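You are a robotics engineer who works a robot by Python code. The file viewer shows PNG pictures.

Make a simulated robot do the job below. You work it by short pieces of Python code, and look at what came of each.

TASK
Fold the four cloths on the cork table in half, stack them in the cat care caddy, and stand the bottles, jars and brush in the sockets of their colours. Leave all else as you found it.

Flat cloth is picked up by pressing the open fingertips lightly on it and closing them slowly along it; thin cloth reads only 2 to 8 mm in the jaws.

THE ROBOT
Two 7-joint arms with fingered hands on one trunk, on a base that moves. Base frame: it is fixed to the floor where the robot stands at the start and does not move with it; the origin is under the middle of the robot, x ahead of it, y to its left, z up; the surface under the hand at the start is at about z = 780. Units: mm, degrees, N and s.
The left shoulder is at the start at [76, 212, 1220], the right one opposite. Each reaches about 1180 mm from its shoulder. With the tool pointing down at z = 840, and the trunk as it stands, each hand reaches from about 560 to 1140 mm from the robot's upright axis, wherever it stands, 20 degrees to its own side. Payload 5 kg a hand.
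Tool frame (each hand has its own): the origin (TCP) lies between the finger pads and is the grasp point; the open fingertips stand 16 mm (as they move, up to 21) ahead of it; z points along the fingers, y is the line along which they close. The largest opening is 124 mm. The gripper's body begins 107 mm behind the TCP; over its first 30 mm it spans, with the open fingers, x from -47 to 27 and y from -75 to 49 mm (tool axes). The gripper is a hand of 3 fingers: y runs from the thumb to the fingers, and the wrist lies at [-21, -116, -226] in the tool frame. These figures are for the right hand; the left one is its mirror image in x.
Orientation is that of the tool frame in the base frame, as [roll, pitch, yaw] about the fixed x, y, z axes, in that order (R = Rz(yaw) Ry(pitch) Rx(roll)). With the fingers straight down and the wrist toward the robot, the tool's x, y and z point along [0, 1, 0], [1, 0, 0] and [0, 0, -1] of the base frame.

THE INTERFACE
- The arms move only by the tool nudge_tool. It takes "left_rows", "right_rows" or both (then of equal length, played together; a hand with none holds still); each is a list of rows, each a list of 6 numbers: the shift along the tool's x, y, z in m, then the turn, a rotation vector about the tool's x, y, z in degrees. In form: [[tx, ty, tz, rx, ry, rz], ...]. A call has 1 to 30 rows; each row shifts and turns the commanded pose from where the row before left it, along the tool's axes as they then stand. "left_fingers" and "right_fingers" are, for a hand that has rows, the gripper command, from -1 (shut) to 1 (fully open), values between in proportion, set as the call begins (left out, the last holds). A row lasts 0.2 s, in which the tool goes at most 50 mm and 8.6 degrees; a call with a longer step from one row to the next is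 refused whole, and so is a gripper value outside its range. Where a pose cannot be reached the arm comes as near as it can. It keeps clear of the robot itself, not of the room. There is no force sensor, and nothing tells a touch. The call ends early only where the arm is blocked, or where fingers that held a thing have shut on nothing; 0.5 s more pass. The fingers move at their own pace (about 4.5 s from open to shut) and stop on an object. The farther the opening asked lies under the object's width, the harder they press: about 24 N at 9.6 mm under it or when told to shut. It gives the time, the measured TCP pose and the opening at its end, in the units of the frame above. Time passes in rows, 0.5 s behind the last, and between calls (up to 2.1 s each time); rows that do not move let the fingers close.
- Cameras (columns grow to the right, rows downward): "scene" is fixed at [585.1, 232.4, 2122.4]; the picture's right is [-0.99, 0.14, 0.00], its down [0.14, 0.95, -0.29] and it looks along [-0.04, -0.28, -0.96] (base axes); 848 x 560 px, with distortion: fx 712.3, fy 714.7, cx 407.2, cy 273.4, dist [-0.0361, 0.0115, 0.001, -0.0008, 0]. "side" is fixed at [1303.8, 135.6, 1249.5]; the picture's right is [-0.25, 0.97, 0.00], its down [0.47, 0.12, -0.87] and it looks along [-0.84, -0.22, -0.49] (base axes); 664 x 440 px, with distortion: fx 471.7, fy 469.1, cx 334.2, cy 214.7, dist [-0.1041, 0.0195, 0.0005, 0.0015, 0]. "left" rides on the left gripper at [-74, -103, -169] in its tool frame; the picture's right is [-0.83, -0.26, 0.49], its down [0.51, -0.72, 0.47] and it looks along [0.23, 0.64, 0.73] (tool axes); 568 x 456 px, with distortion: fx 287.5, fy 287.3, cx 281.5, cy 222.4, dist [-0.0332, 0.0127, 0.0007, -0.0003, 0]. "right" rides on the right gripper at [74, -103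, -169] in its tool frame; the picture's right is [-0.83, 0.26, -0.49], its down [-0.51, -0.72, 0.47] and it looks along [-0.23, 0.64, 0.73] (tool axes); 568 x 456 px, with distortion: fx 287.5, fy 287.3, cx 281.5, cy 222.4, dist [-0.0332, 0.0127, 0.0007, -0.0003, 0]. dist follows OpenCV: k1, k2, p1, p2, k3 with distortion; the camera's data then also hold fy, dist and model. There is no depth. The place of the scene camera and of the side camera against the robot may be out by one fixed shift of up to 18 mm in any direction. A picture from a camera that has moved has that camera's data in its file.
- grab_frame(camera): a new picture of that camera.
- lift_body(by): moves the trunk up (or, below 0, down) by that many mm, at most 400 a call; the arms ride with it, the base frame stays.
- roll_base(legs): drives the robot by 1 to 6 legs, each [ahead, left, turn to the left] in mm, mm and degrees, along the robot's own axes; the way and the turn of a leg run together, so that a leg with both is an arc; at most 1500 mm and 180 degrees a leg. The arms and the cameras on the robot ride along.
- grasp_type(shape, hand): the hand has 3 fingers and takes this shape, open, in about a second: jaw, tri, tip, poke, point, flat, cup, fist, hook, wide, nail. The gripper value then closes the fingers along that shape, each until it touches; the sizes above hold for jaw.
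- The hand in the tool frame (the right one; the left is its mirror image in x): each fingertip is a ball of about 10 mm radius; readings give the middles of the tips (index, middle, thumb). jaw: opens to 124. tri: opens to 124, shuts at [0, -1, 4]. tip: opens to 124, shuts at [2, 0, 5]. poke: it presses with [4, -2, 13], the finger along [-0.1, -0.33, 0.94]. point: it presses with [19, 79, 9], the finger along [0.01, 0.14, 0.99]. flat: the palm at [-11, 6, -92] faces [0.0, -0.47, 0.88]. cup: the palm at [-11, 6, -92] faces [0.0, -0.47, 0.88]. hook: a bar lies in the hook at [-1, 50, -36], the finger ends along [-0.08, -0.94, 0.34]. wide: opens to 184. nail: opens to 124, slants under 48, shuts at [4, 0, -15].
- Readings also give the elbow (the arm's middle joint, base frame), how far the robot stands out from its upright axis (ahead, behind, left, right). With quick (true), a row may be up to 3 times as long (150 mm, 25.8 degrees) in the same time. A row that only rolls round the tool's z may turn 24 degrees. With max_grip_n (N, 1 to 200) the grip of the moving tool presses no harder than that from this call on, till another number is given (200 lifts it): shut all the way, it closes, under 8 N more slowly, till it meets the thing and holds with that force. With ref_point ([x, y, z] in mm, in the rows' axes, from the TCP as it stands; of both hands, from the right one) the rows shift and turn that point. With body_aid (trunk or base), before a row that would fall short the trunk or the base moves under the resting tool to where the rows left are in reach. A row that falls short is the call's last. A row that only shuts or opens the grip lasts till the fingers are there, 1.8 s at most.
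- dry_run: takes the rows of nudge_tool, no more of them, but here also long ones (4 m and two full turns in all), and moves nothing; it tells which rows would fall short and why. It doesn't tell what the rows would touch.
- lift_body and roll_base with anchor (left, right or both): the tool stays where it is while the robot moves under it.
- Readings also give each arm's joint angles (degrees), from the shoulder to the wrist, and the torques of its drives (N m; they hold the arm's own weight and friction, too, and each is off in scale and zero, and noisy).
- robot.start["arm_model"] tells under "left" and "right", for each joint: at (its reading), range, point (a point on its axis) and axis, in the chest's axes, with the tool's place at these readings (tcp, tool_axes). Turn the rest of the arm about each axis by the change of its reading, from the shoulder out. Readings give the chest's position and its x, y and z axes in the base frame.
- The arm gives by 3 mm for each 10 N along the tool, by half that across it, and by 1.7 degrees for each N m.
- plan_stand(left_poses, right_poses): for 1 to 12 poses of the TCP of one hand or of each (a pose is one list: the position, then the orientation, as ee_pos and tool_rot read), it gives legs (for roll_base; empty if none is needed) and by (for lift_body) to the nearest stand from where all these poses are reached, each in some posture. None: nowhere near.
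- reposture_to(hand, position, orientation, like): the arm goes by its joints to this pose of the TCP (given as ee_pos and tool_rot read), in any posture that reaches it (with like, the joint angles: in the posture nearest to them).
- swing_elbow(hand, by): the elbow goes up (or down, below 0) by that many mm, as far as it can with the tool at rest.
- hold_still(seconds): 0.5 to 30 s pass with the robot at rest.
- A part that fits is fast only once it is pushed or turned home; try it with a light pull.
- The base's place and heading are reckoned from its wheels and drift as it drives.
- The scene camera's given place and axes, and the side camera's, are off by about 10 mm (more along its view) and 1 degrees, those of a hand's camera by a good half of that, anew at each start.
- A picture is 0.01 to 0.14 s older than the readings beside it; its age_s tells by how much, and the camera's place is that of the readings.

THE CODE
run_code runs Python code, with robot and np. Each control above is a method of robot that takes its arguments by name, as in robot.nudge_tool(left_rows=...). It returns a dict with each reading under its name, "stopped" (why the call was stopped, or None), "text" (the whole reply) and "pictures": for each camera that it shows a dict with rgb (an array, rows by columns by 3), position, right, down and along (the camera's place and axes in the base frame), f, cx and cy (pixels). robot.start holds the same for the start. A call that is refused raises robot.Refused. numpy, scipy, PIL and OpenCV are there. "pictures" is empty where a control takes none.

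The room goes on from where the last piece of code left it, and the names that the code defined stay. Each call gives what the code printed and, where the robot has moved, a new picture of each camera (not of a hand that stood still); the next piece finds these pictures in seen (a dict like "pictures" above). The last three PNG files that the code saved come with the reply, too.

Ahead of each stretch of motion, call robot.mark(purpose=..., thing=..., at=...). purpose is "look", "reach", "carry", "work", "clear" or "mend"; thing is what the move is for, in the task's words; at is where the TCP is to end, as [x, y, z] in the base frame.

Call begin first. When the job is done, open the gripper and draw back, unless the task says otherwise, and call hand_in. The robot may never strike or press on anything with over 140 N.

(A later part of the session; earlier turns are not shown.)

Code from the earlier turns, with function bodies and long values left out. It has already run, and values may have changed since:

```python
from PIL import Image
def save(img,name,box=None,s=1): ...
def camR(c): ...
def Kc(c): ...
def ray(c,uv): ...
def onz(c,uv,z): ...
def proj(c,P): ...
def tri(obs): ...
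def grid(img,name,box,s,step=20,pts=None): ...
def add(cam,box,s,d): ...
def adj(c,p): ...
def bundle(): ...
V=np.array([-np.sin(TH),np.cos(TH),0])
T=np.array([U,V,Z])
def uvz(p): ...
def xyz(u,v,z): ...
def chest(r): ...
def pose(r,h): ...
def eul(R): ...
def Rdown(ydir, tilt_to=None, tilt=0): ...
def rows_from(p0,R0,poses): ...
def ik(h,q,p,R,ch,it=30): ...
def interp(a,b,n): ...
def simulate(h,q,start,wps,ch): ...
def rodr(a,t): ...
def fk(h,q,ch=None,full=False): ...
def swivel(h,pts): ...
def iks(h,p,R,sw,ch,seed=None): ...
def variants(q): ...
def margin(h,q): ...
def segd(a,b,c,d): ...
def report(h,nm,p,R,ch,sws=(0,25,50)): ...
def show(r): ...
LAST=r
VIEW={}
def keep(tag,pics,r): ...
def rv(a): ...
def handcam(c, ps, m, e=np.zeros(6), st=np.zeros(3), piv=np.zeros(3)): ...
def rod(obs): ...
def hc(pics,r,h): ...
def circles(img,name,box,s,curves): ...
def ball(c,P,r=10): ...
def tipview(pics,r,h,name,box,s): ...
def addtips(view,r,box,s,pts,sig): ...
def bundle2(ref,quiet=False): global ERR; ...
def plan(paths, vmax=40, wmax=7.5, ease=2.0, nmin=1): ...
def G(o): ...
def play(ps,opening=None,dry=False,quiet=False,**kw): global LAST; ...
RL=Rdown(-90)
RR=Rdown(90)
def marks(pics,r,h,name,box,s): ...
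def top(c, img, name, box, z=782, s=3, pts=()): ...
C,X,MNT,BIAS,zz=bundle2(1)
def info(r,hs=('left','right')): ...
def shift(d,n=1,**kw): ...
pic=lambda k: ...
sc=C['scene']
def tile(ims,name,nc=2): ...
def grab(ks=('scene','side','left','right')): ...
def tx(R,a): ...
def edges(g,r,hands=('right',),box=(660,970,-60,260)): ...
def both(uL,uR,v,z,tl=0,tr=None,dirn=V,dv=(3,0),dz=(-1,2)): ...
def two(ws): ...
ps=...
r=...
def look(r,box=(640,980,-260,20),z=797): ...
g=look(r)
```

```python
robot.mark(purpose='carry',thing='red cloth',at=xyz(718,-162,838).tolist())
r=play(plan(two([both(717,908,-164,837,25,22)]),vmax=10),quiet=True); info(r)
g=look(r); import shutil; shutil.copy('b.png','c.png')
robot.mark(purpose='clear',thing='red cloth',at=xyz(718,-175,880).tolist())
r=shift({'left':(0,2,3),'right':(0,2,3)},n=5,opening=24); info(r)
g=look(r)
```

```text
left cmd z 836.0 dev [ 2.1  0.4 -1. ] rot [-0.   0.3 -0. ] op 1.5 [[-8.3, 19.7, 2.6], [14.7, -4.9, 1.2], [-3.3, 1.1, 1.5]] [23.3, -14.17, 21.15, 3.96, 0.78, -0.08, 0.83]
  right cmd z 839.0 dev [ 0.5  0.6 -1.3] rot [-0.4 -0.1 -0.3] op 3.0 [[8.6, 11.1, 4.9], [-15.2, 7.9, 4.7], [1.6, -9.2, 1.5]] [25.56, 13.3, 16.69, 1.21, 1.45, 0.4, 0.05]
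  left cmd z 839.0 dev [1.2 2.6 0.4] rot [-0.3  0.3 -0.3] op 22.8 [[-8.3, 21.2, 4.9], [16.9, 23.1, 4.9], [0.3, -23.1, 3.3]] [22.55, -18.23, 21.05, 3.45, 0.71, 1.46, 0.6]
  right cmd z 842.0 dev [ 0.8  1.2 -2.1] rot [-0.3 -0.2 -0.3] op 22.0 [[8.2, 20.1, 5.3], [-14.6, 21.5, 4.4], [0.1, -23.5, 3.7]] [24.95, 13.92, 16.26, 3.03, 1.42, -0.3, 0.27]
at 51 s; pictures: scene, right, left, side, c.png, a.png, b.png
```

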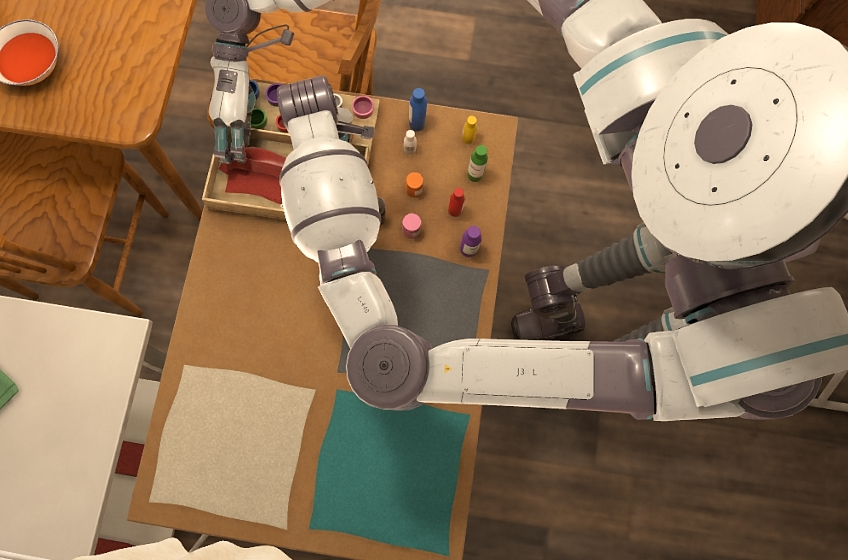

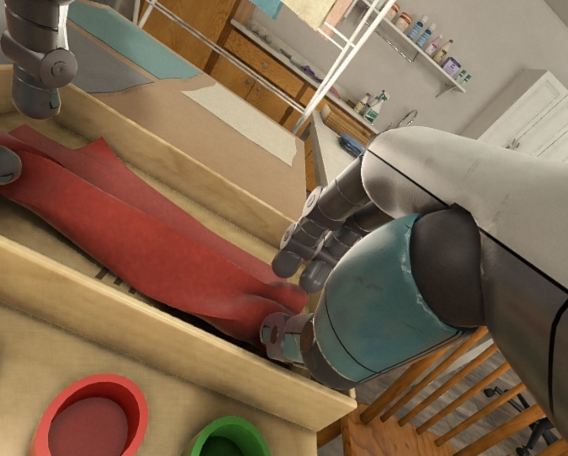

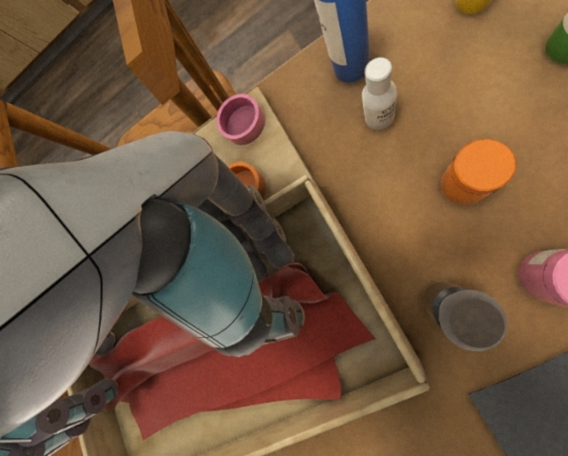

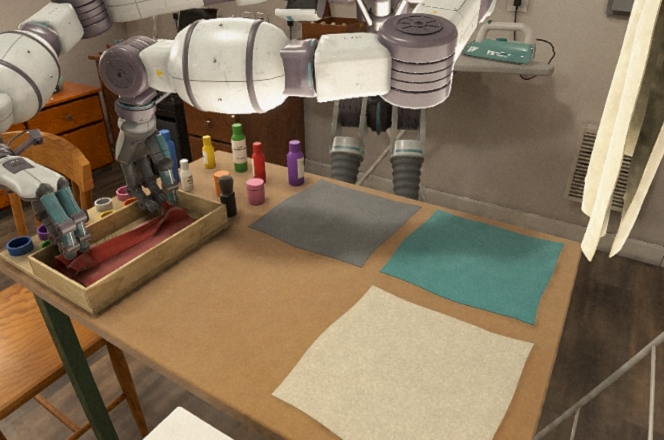

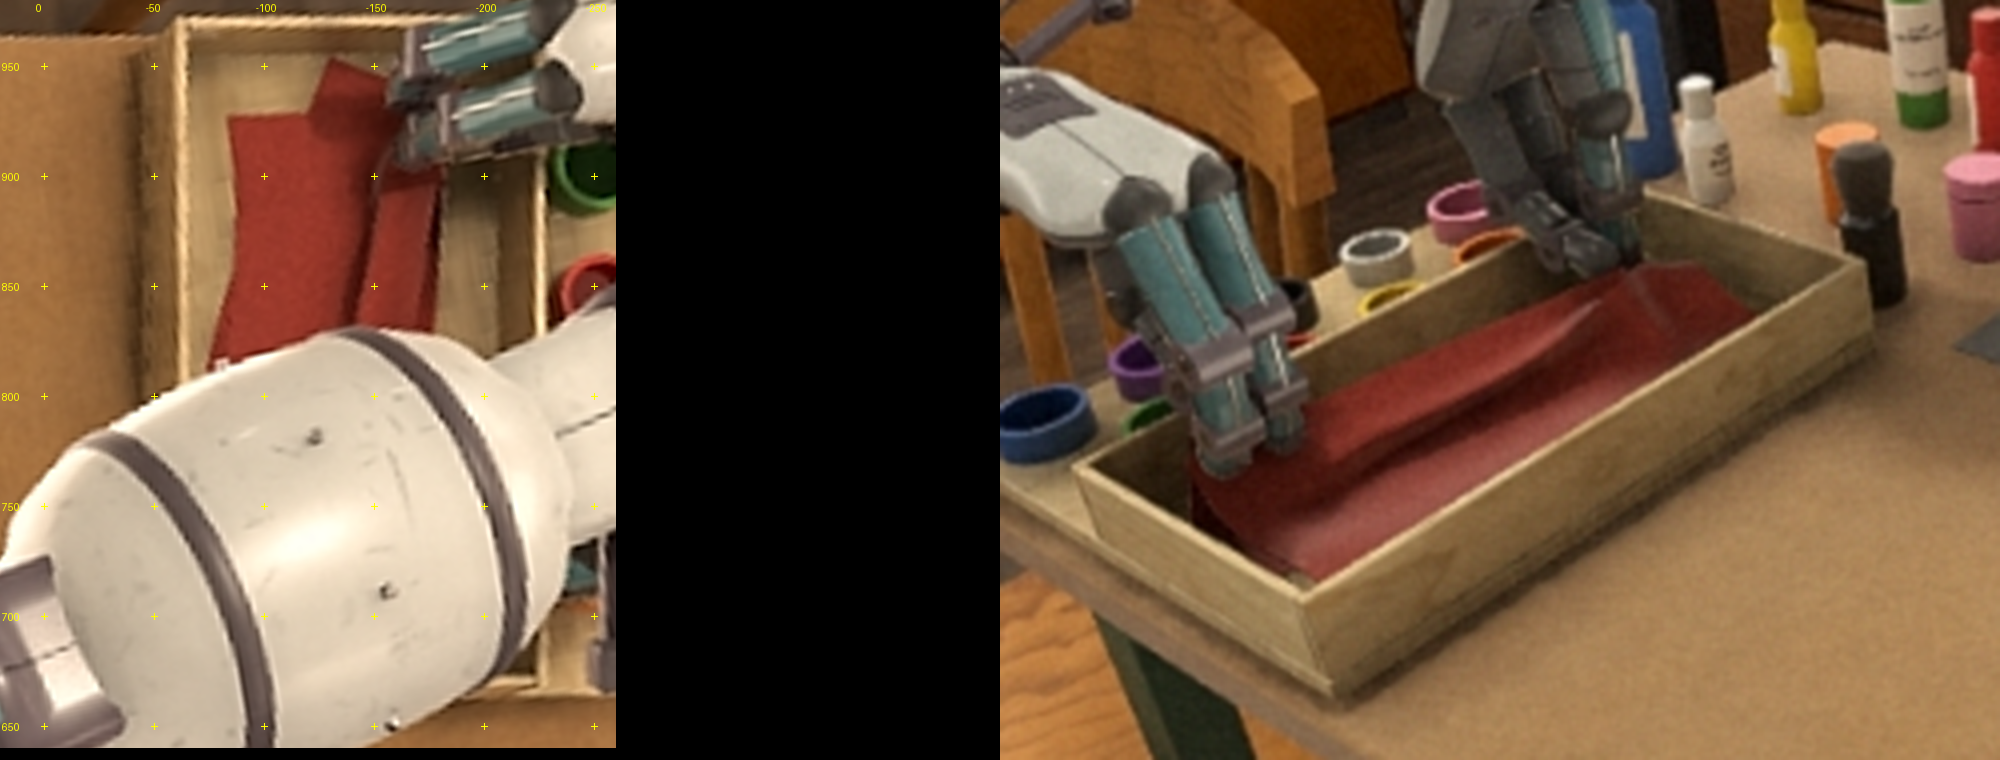

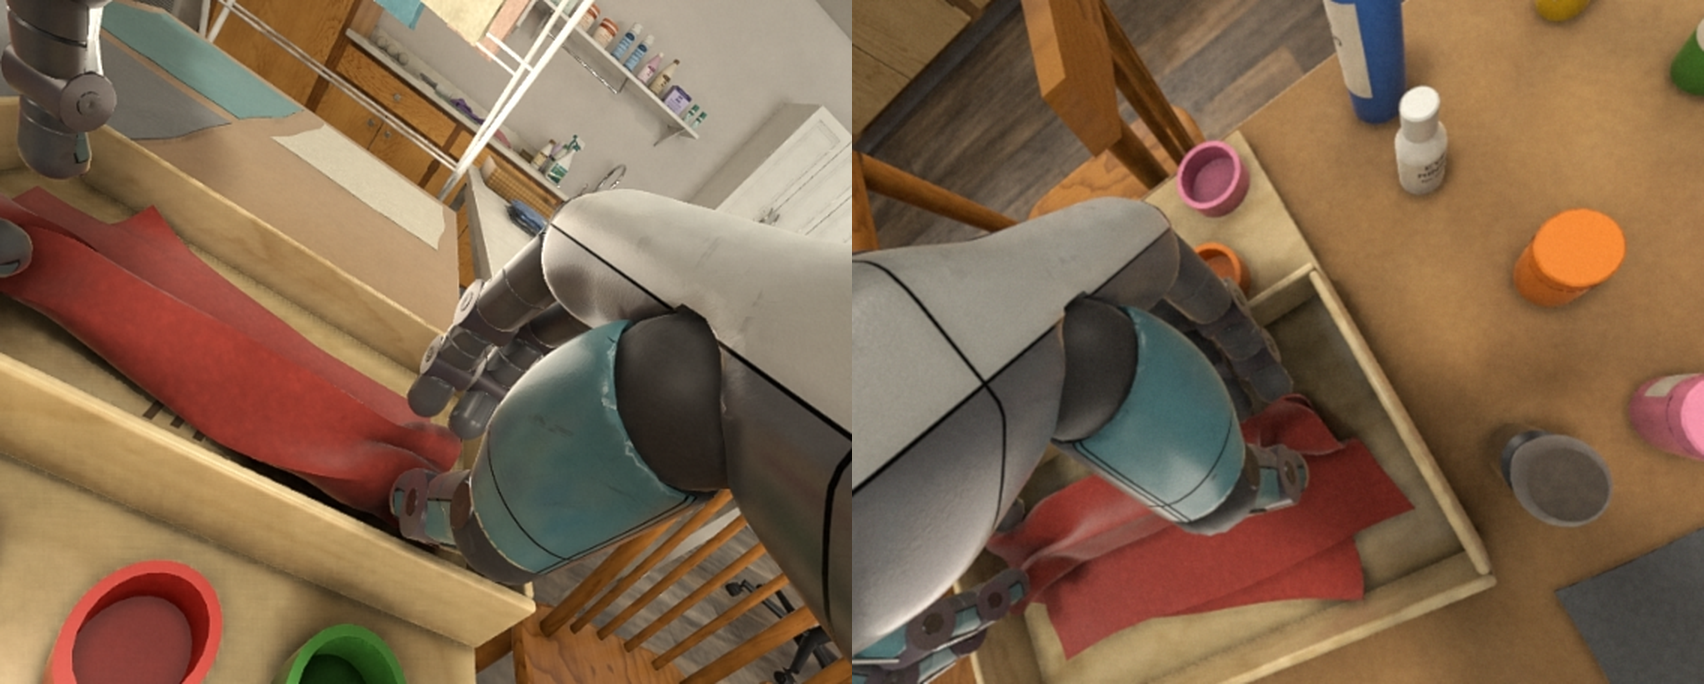

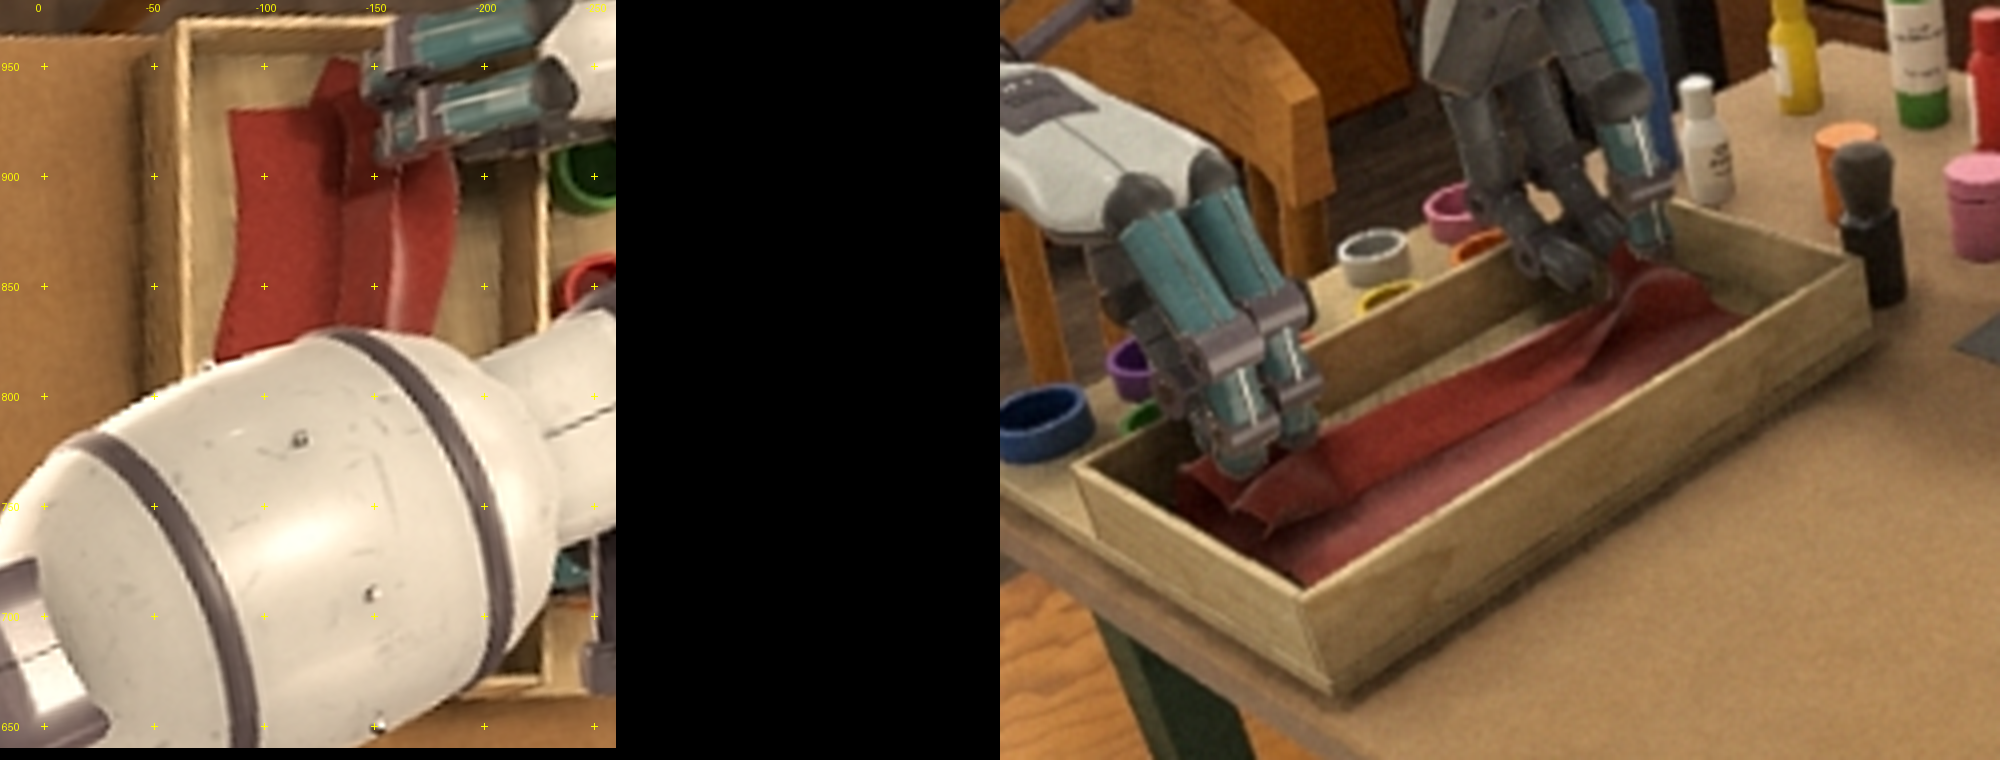

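```python
robot.mark(purpose='clear',thing='red cloth',at=xyz(718,-165,915).tolist())
r=play(plan(two([both(717,908,-168,870,22,18),both(717,908,-165,915,8,5)]),vmax=22),opening=40,quiet=True)
g=look(r)
tile([top(hc(g,r,h),g[h]['rgb'],None,(640,980,-240,-20),z=797,s=3) for h in('left','right')],'c.png')
```

```text
at 53 s; pictures: scene, right, left, side, a.png, b.png, c.png
```

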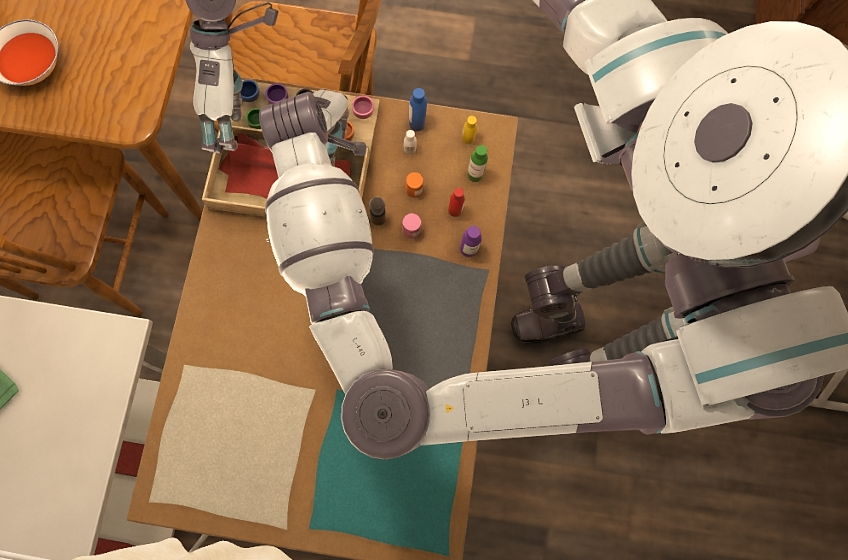

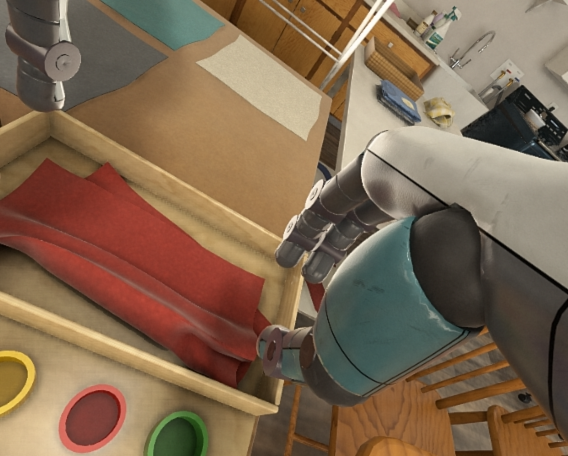

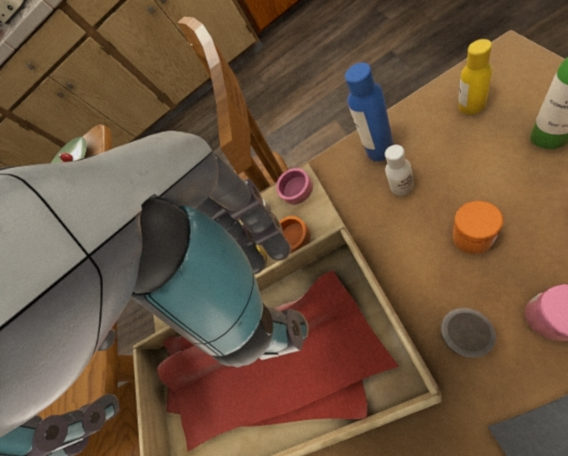

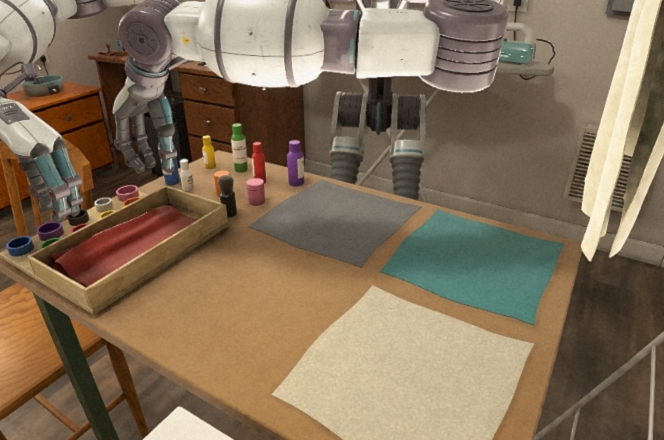

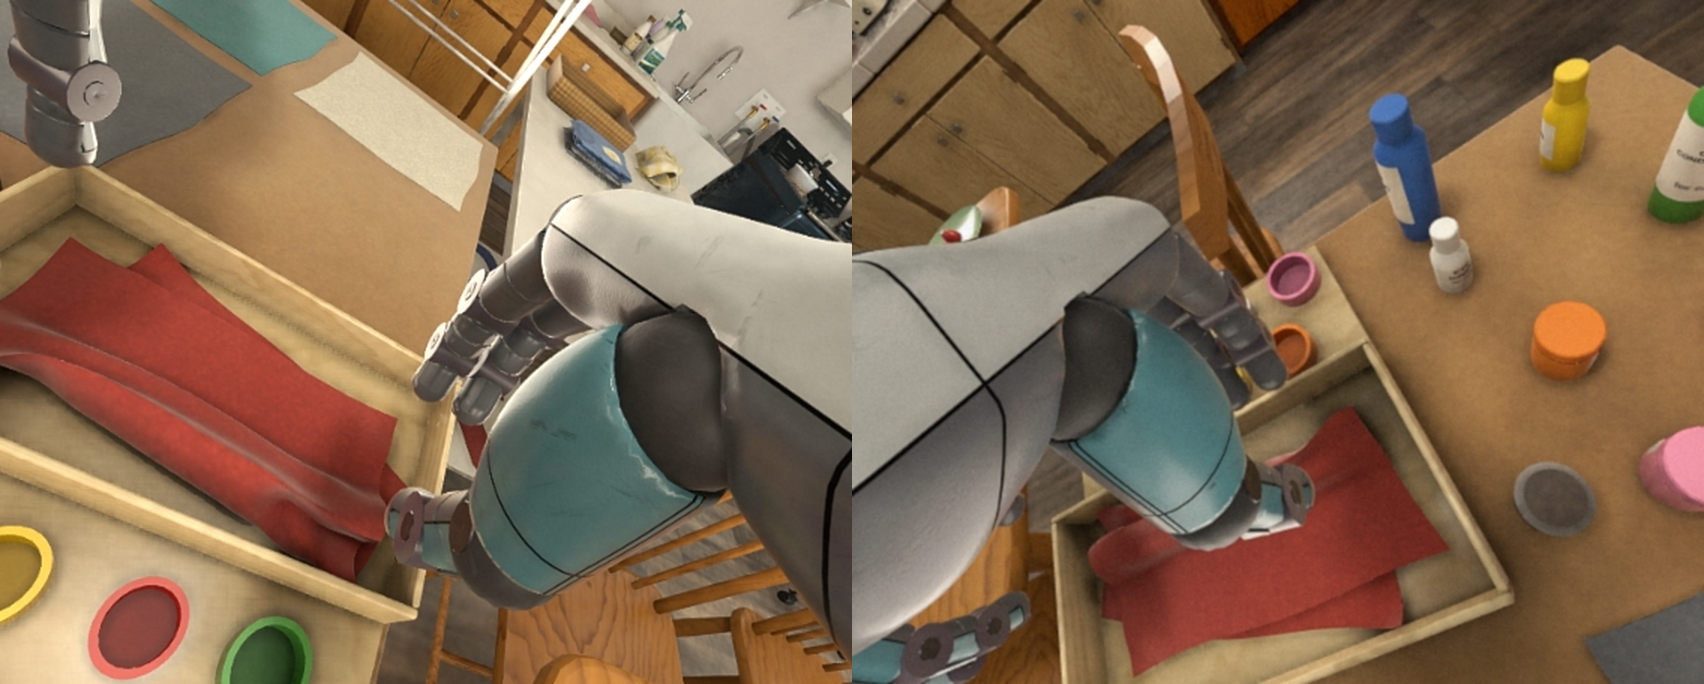

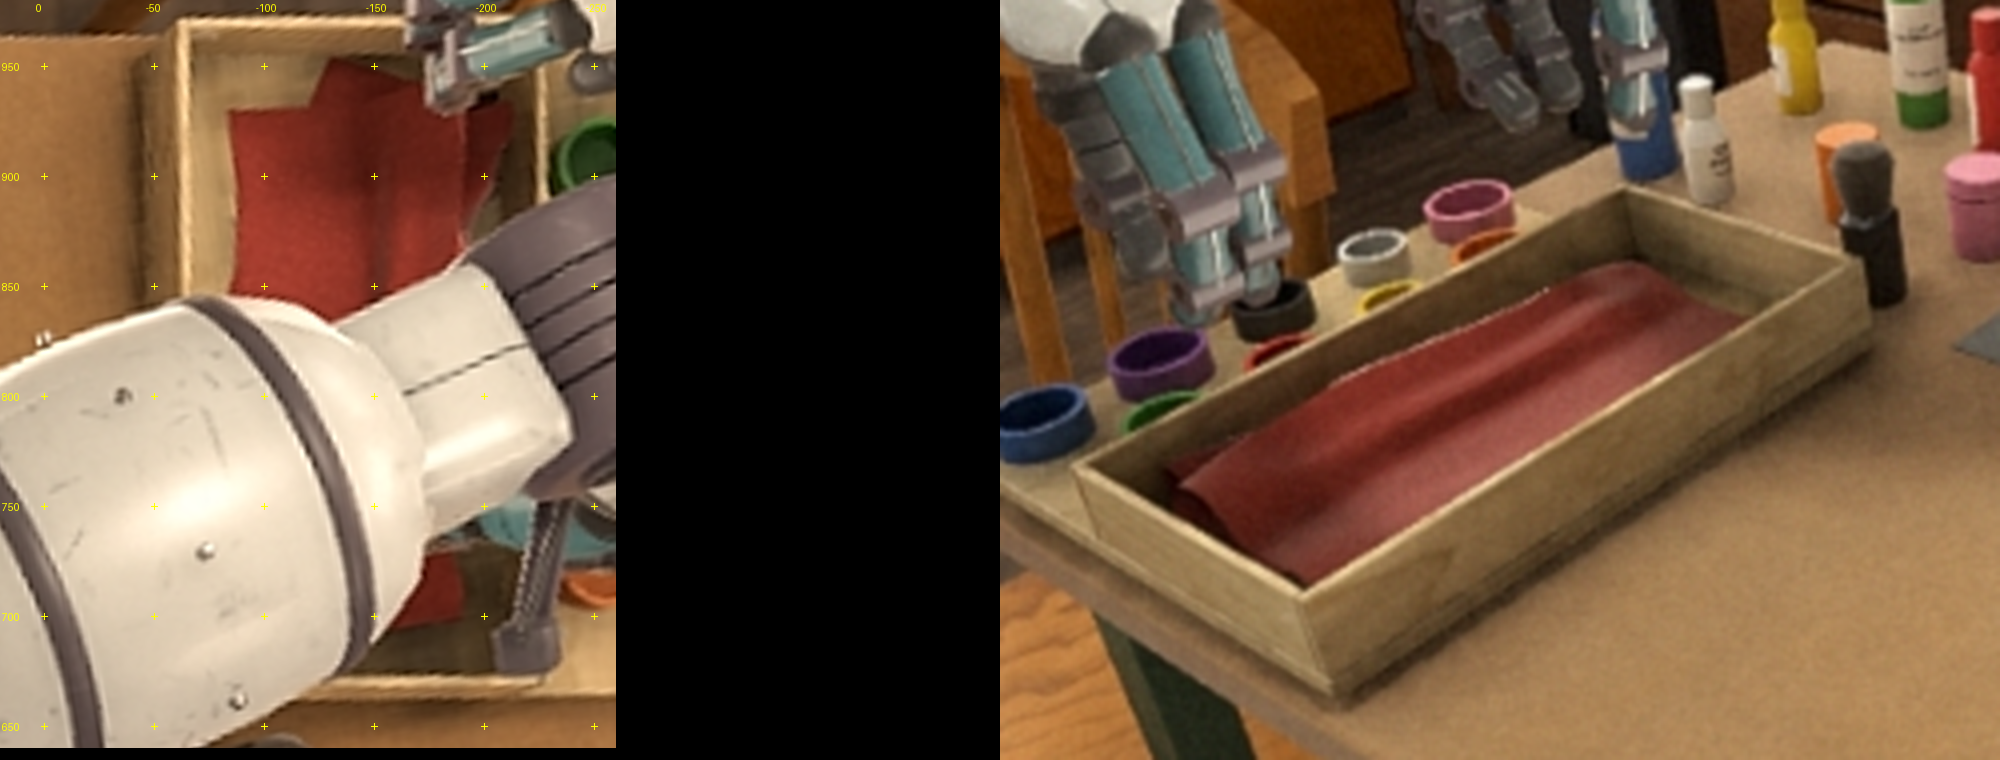

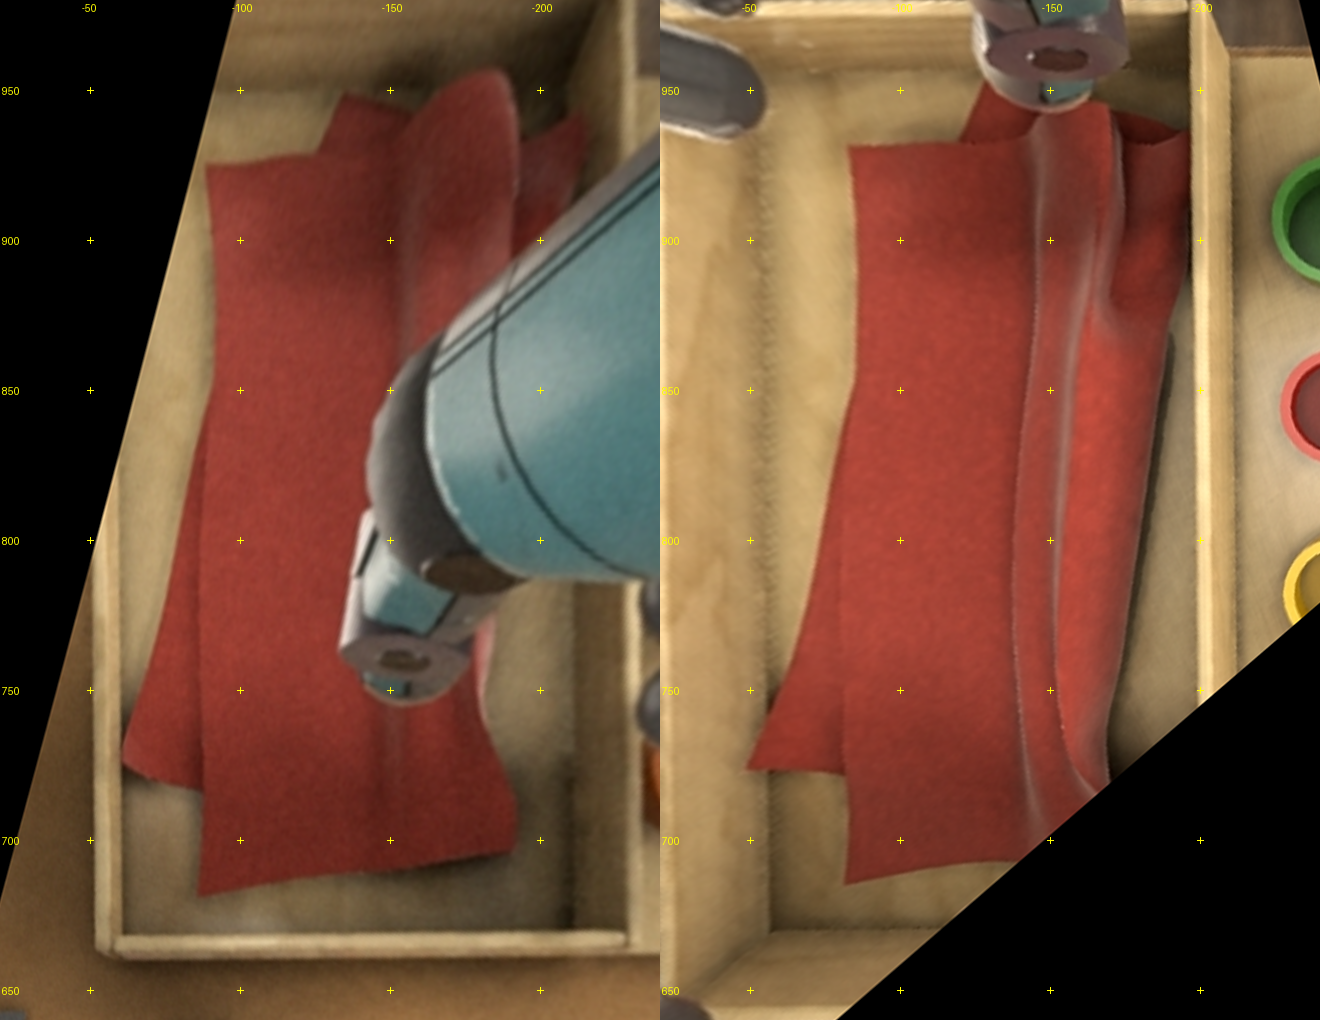

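```python
def camat(h,p,R):
    w=VIEW[h];p0,R0=w['pose'];c=dict(w['cam']);M=R@R0.T
    c['position']=p+M@(c['position']-p0)
    for k in('right','down','along'): c[k]=M@c[k]
    return handcam(c,(p,R),MNT[h],np.r_[BIAS[h],0,0,0])
c47=camat('right',xyz(907.1,-139.2,860),Rdown(90,V,24))
c42=camat('right',xyz(903.9,101.2,926.2),Rdown(90))
c53=hc(g,r,'right')
for nm,uv in dict(nearleg=(132,40),nearleg2=(153,0),rodnear=(138,14),blueL=(224,0),blueR=(268,32),creamL=(268,15),creamR=(307,46),rodfar=(296,128),farleg=(345,60),fartop=(385,0)).items():
    d=T@ray(c47,uv);p=uvz(c47['position']); print(nm,[(p+d*(v-p[1])/d[1]).round().tolist() for v in (530,600,700,800)])
print(uvz(tri([(c47,(296,128)),(c42,(343,78))])),uvz(tri([(c47,(296,128)),(c42,(343,78)),(C['right2'],(374,44))])))
GR=g;RRr=r
tile([Image.fromarray(g['left']['rgb']).crop((130,240,450,456)).resize((1280,864),Image.LANCZOS)],'a.png',1)
tile([Image.fromarray(g['right']['rgb']).crop((0,130,320,420)).resize((1280,1160),Image.LANCZOS)],'b.png',1)
```

```text
nearleg [[468.0, 530.0, 798.0], [436.0, 600.0, 783.0], [391.0, 700.0, 762.0], [345.0, 800.0, 742.0]]
nearleg2 [[482.0, 530.0, 902.0], [451.0, 600.0, 896.0], [407.0, 700.0, 888.0], [363.0, 800.0, 880.0]]
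rodnear [[462.0, 530.0, 857.0], [429.0, 600.0, 847.0], [383.0, 700.0, 834.0], [337.0, 800.0, 820.0]]
blueL [[621.0, 530.0, 992.0], [602.0, 600.0, 995.0], [576.0, 700.0, 998.0], [549.0, 800.0, 1001.0]]
blueR [[739.0, 530.0, 995.0], [731.0, 600.0, 998.0], [719.0, 700.0, 1002.0], [707.0, 800.0, 1005.0]]
creamL [[721.0, 530.0, 1024.0], [711.0, 600.0, 1029.0], [697.0, 700.0, 1036.0], [683.0, 800.0, 1043.0]]
creamR [[834.0, 530.0, 1023.0], [834.0, 600.0, 1028.0], [833.0, 700.0, 1036.0], [833.0, 800.0, 1043.0]]
rodfar [[923.0, 530.0, 850.0], [930.0, 600.0, 840.0], [941.0, 700.0, 826.0], [952.0, 800.0, 812.0]]
farleg [[929.0, 530.0, 1051.0], [937.0, 600.0, 1059.0], [948.0, 700.0, 1069.0], [959.0, 800.0, 1080.0]]
fartop [[927.0, 530.0, 1195.0], [935.0, 600.0, 1215.0], [946.0, 700.0, 1243.0], [957.0, 800.0, 1271.0]]
[938.5 702.3 825.1] [938.3 704.1 824. ]
at 53 s; pictures: a.png, b.png
```

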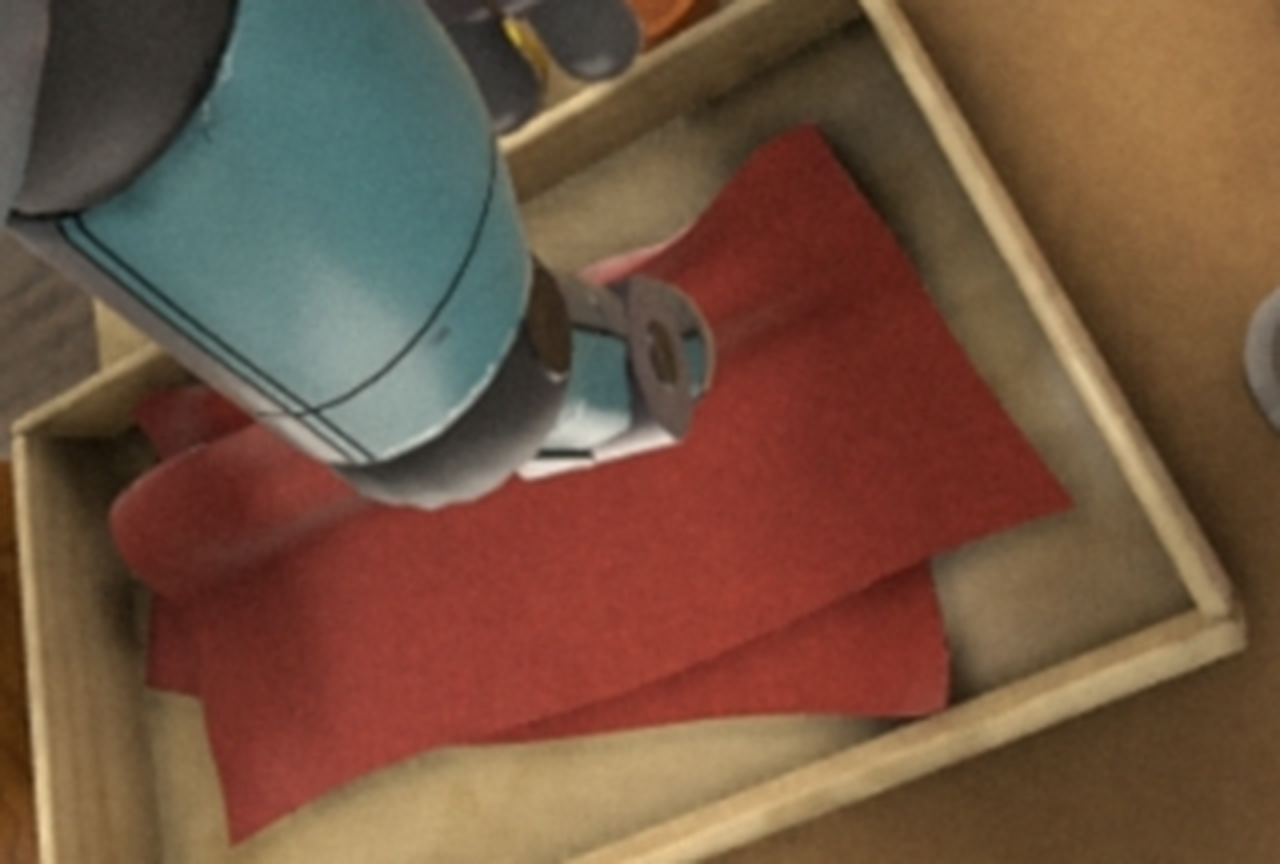

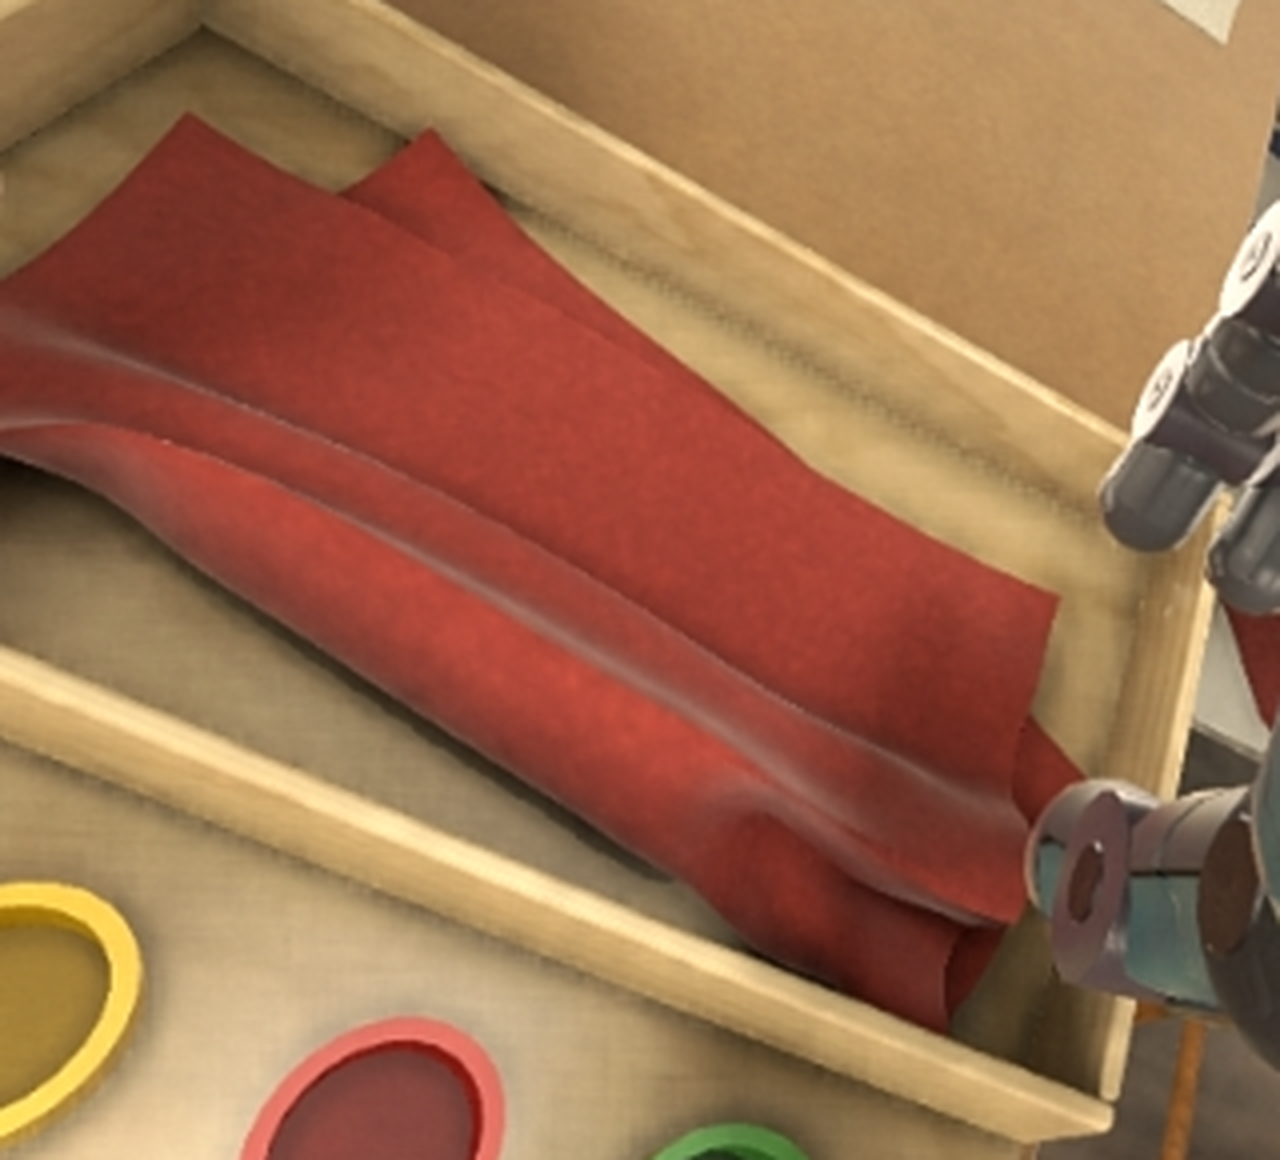

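```python
robot.mark(purpose='mend',thing='red cloth',at=xyz(706,-117,808).tolist())
Lp=tx(RL,-1.5);Rp=tx(RR,1.0)
r=play(plan({'left':[(xyz(705,-119,860),Lp),(xyz(705,-119,828),Lp)],'right':[(xyz(907,-118,860),Rp),(xyz(907,-118,830),Rp)]},vmax=22),opening=32,quiet=True); info(r)
g=look(r)
def tipsuv(r,h):
    p,R=pose(r,h); return [uvz(p+BIAS[h]+R@np.array(t)) for t in r[h+'_fingertips']]
for h in('left','right'): print(h,tipsuv(r,h))
tile([top(hc(g,r,h),g[h]['rgb'],None,(640,980,-240,-20),z=794,s=3,pts=[t[:2] for k in('left','right') for t in tipsuv(r,k)]) for h in('left','right')],'c.png')
```

```text
left cmd z 828.0 dev [ 0.5 -0.  -0.1] rot [ 0.1  0.1 -0.2] op 31.5 [[-8.0, 26.3, 5.5], [15.2, 24.5, 4.8], [-0.1, -26.5, 3.6]] [25.25, -11.46, 21.41, 5.42, 0.54, 0.82, 0.85]
  right cmd z 830.0 dev [-0.   1.3 -1.5] rot [-0.3 -0.  -0. ] op 30.4 [[8.5, 25.0, 4.6], [-16.4, 25.9, 5.0], [-0.5, -27.1, 3.9]] [29.54, 5.09, 16.47, 3.22, 0.97, 0.44, 0.2]
left [array([ 696.2, -144.6,  823.9]), array([ 719.4, -142.7,  824.6]), array([704. , -91.8, 824.6])]
right [array([899.4, -92.9, 823. ]), array([924.3, -92. , 822.6]), array([ 908.4, -145. ,  824.3])]
at 55 s; pictures: scene, right, left, side, a.png, b.png, c.png
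```

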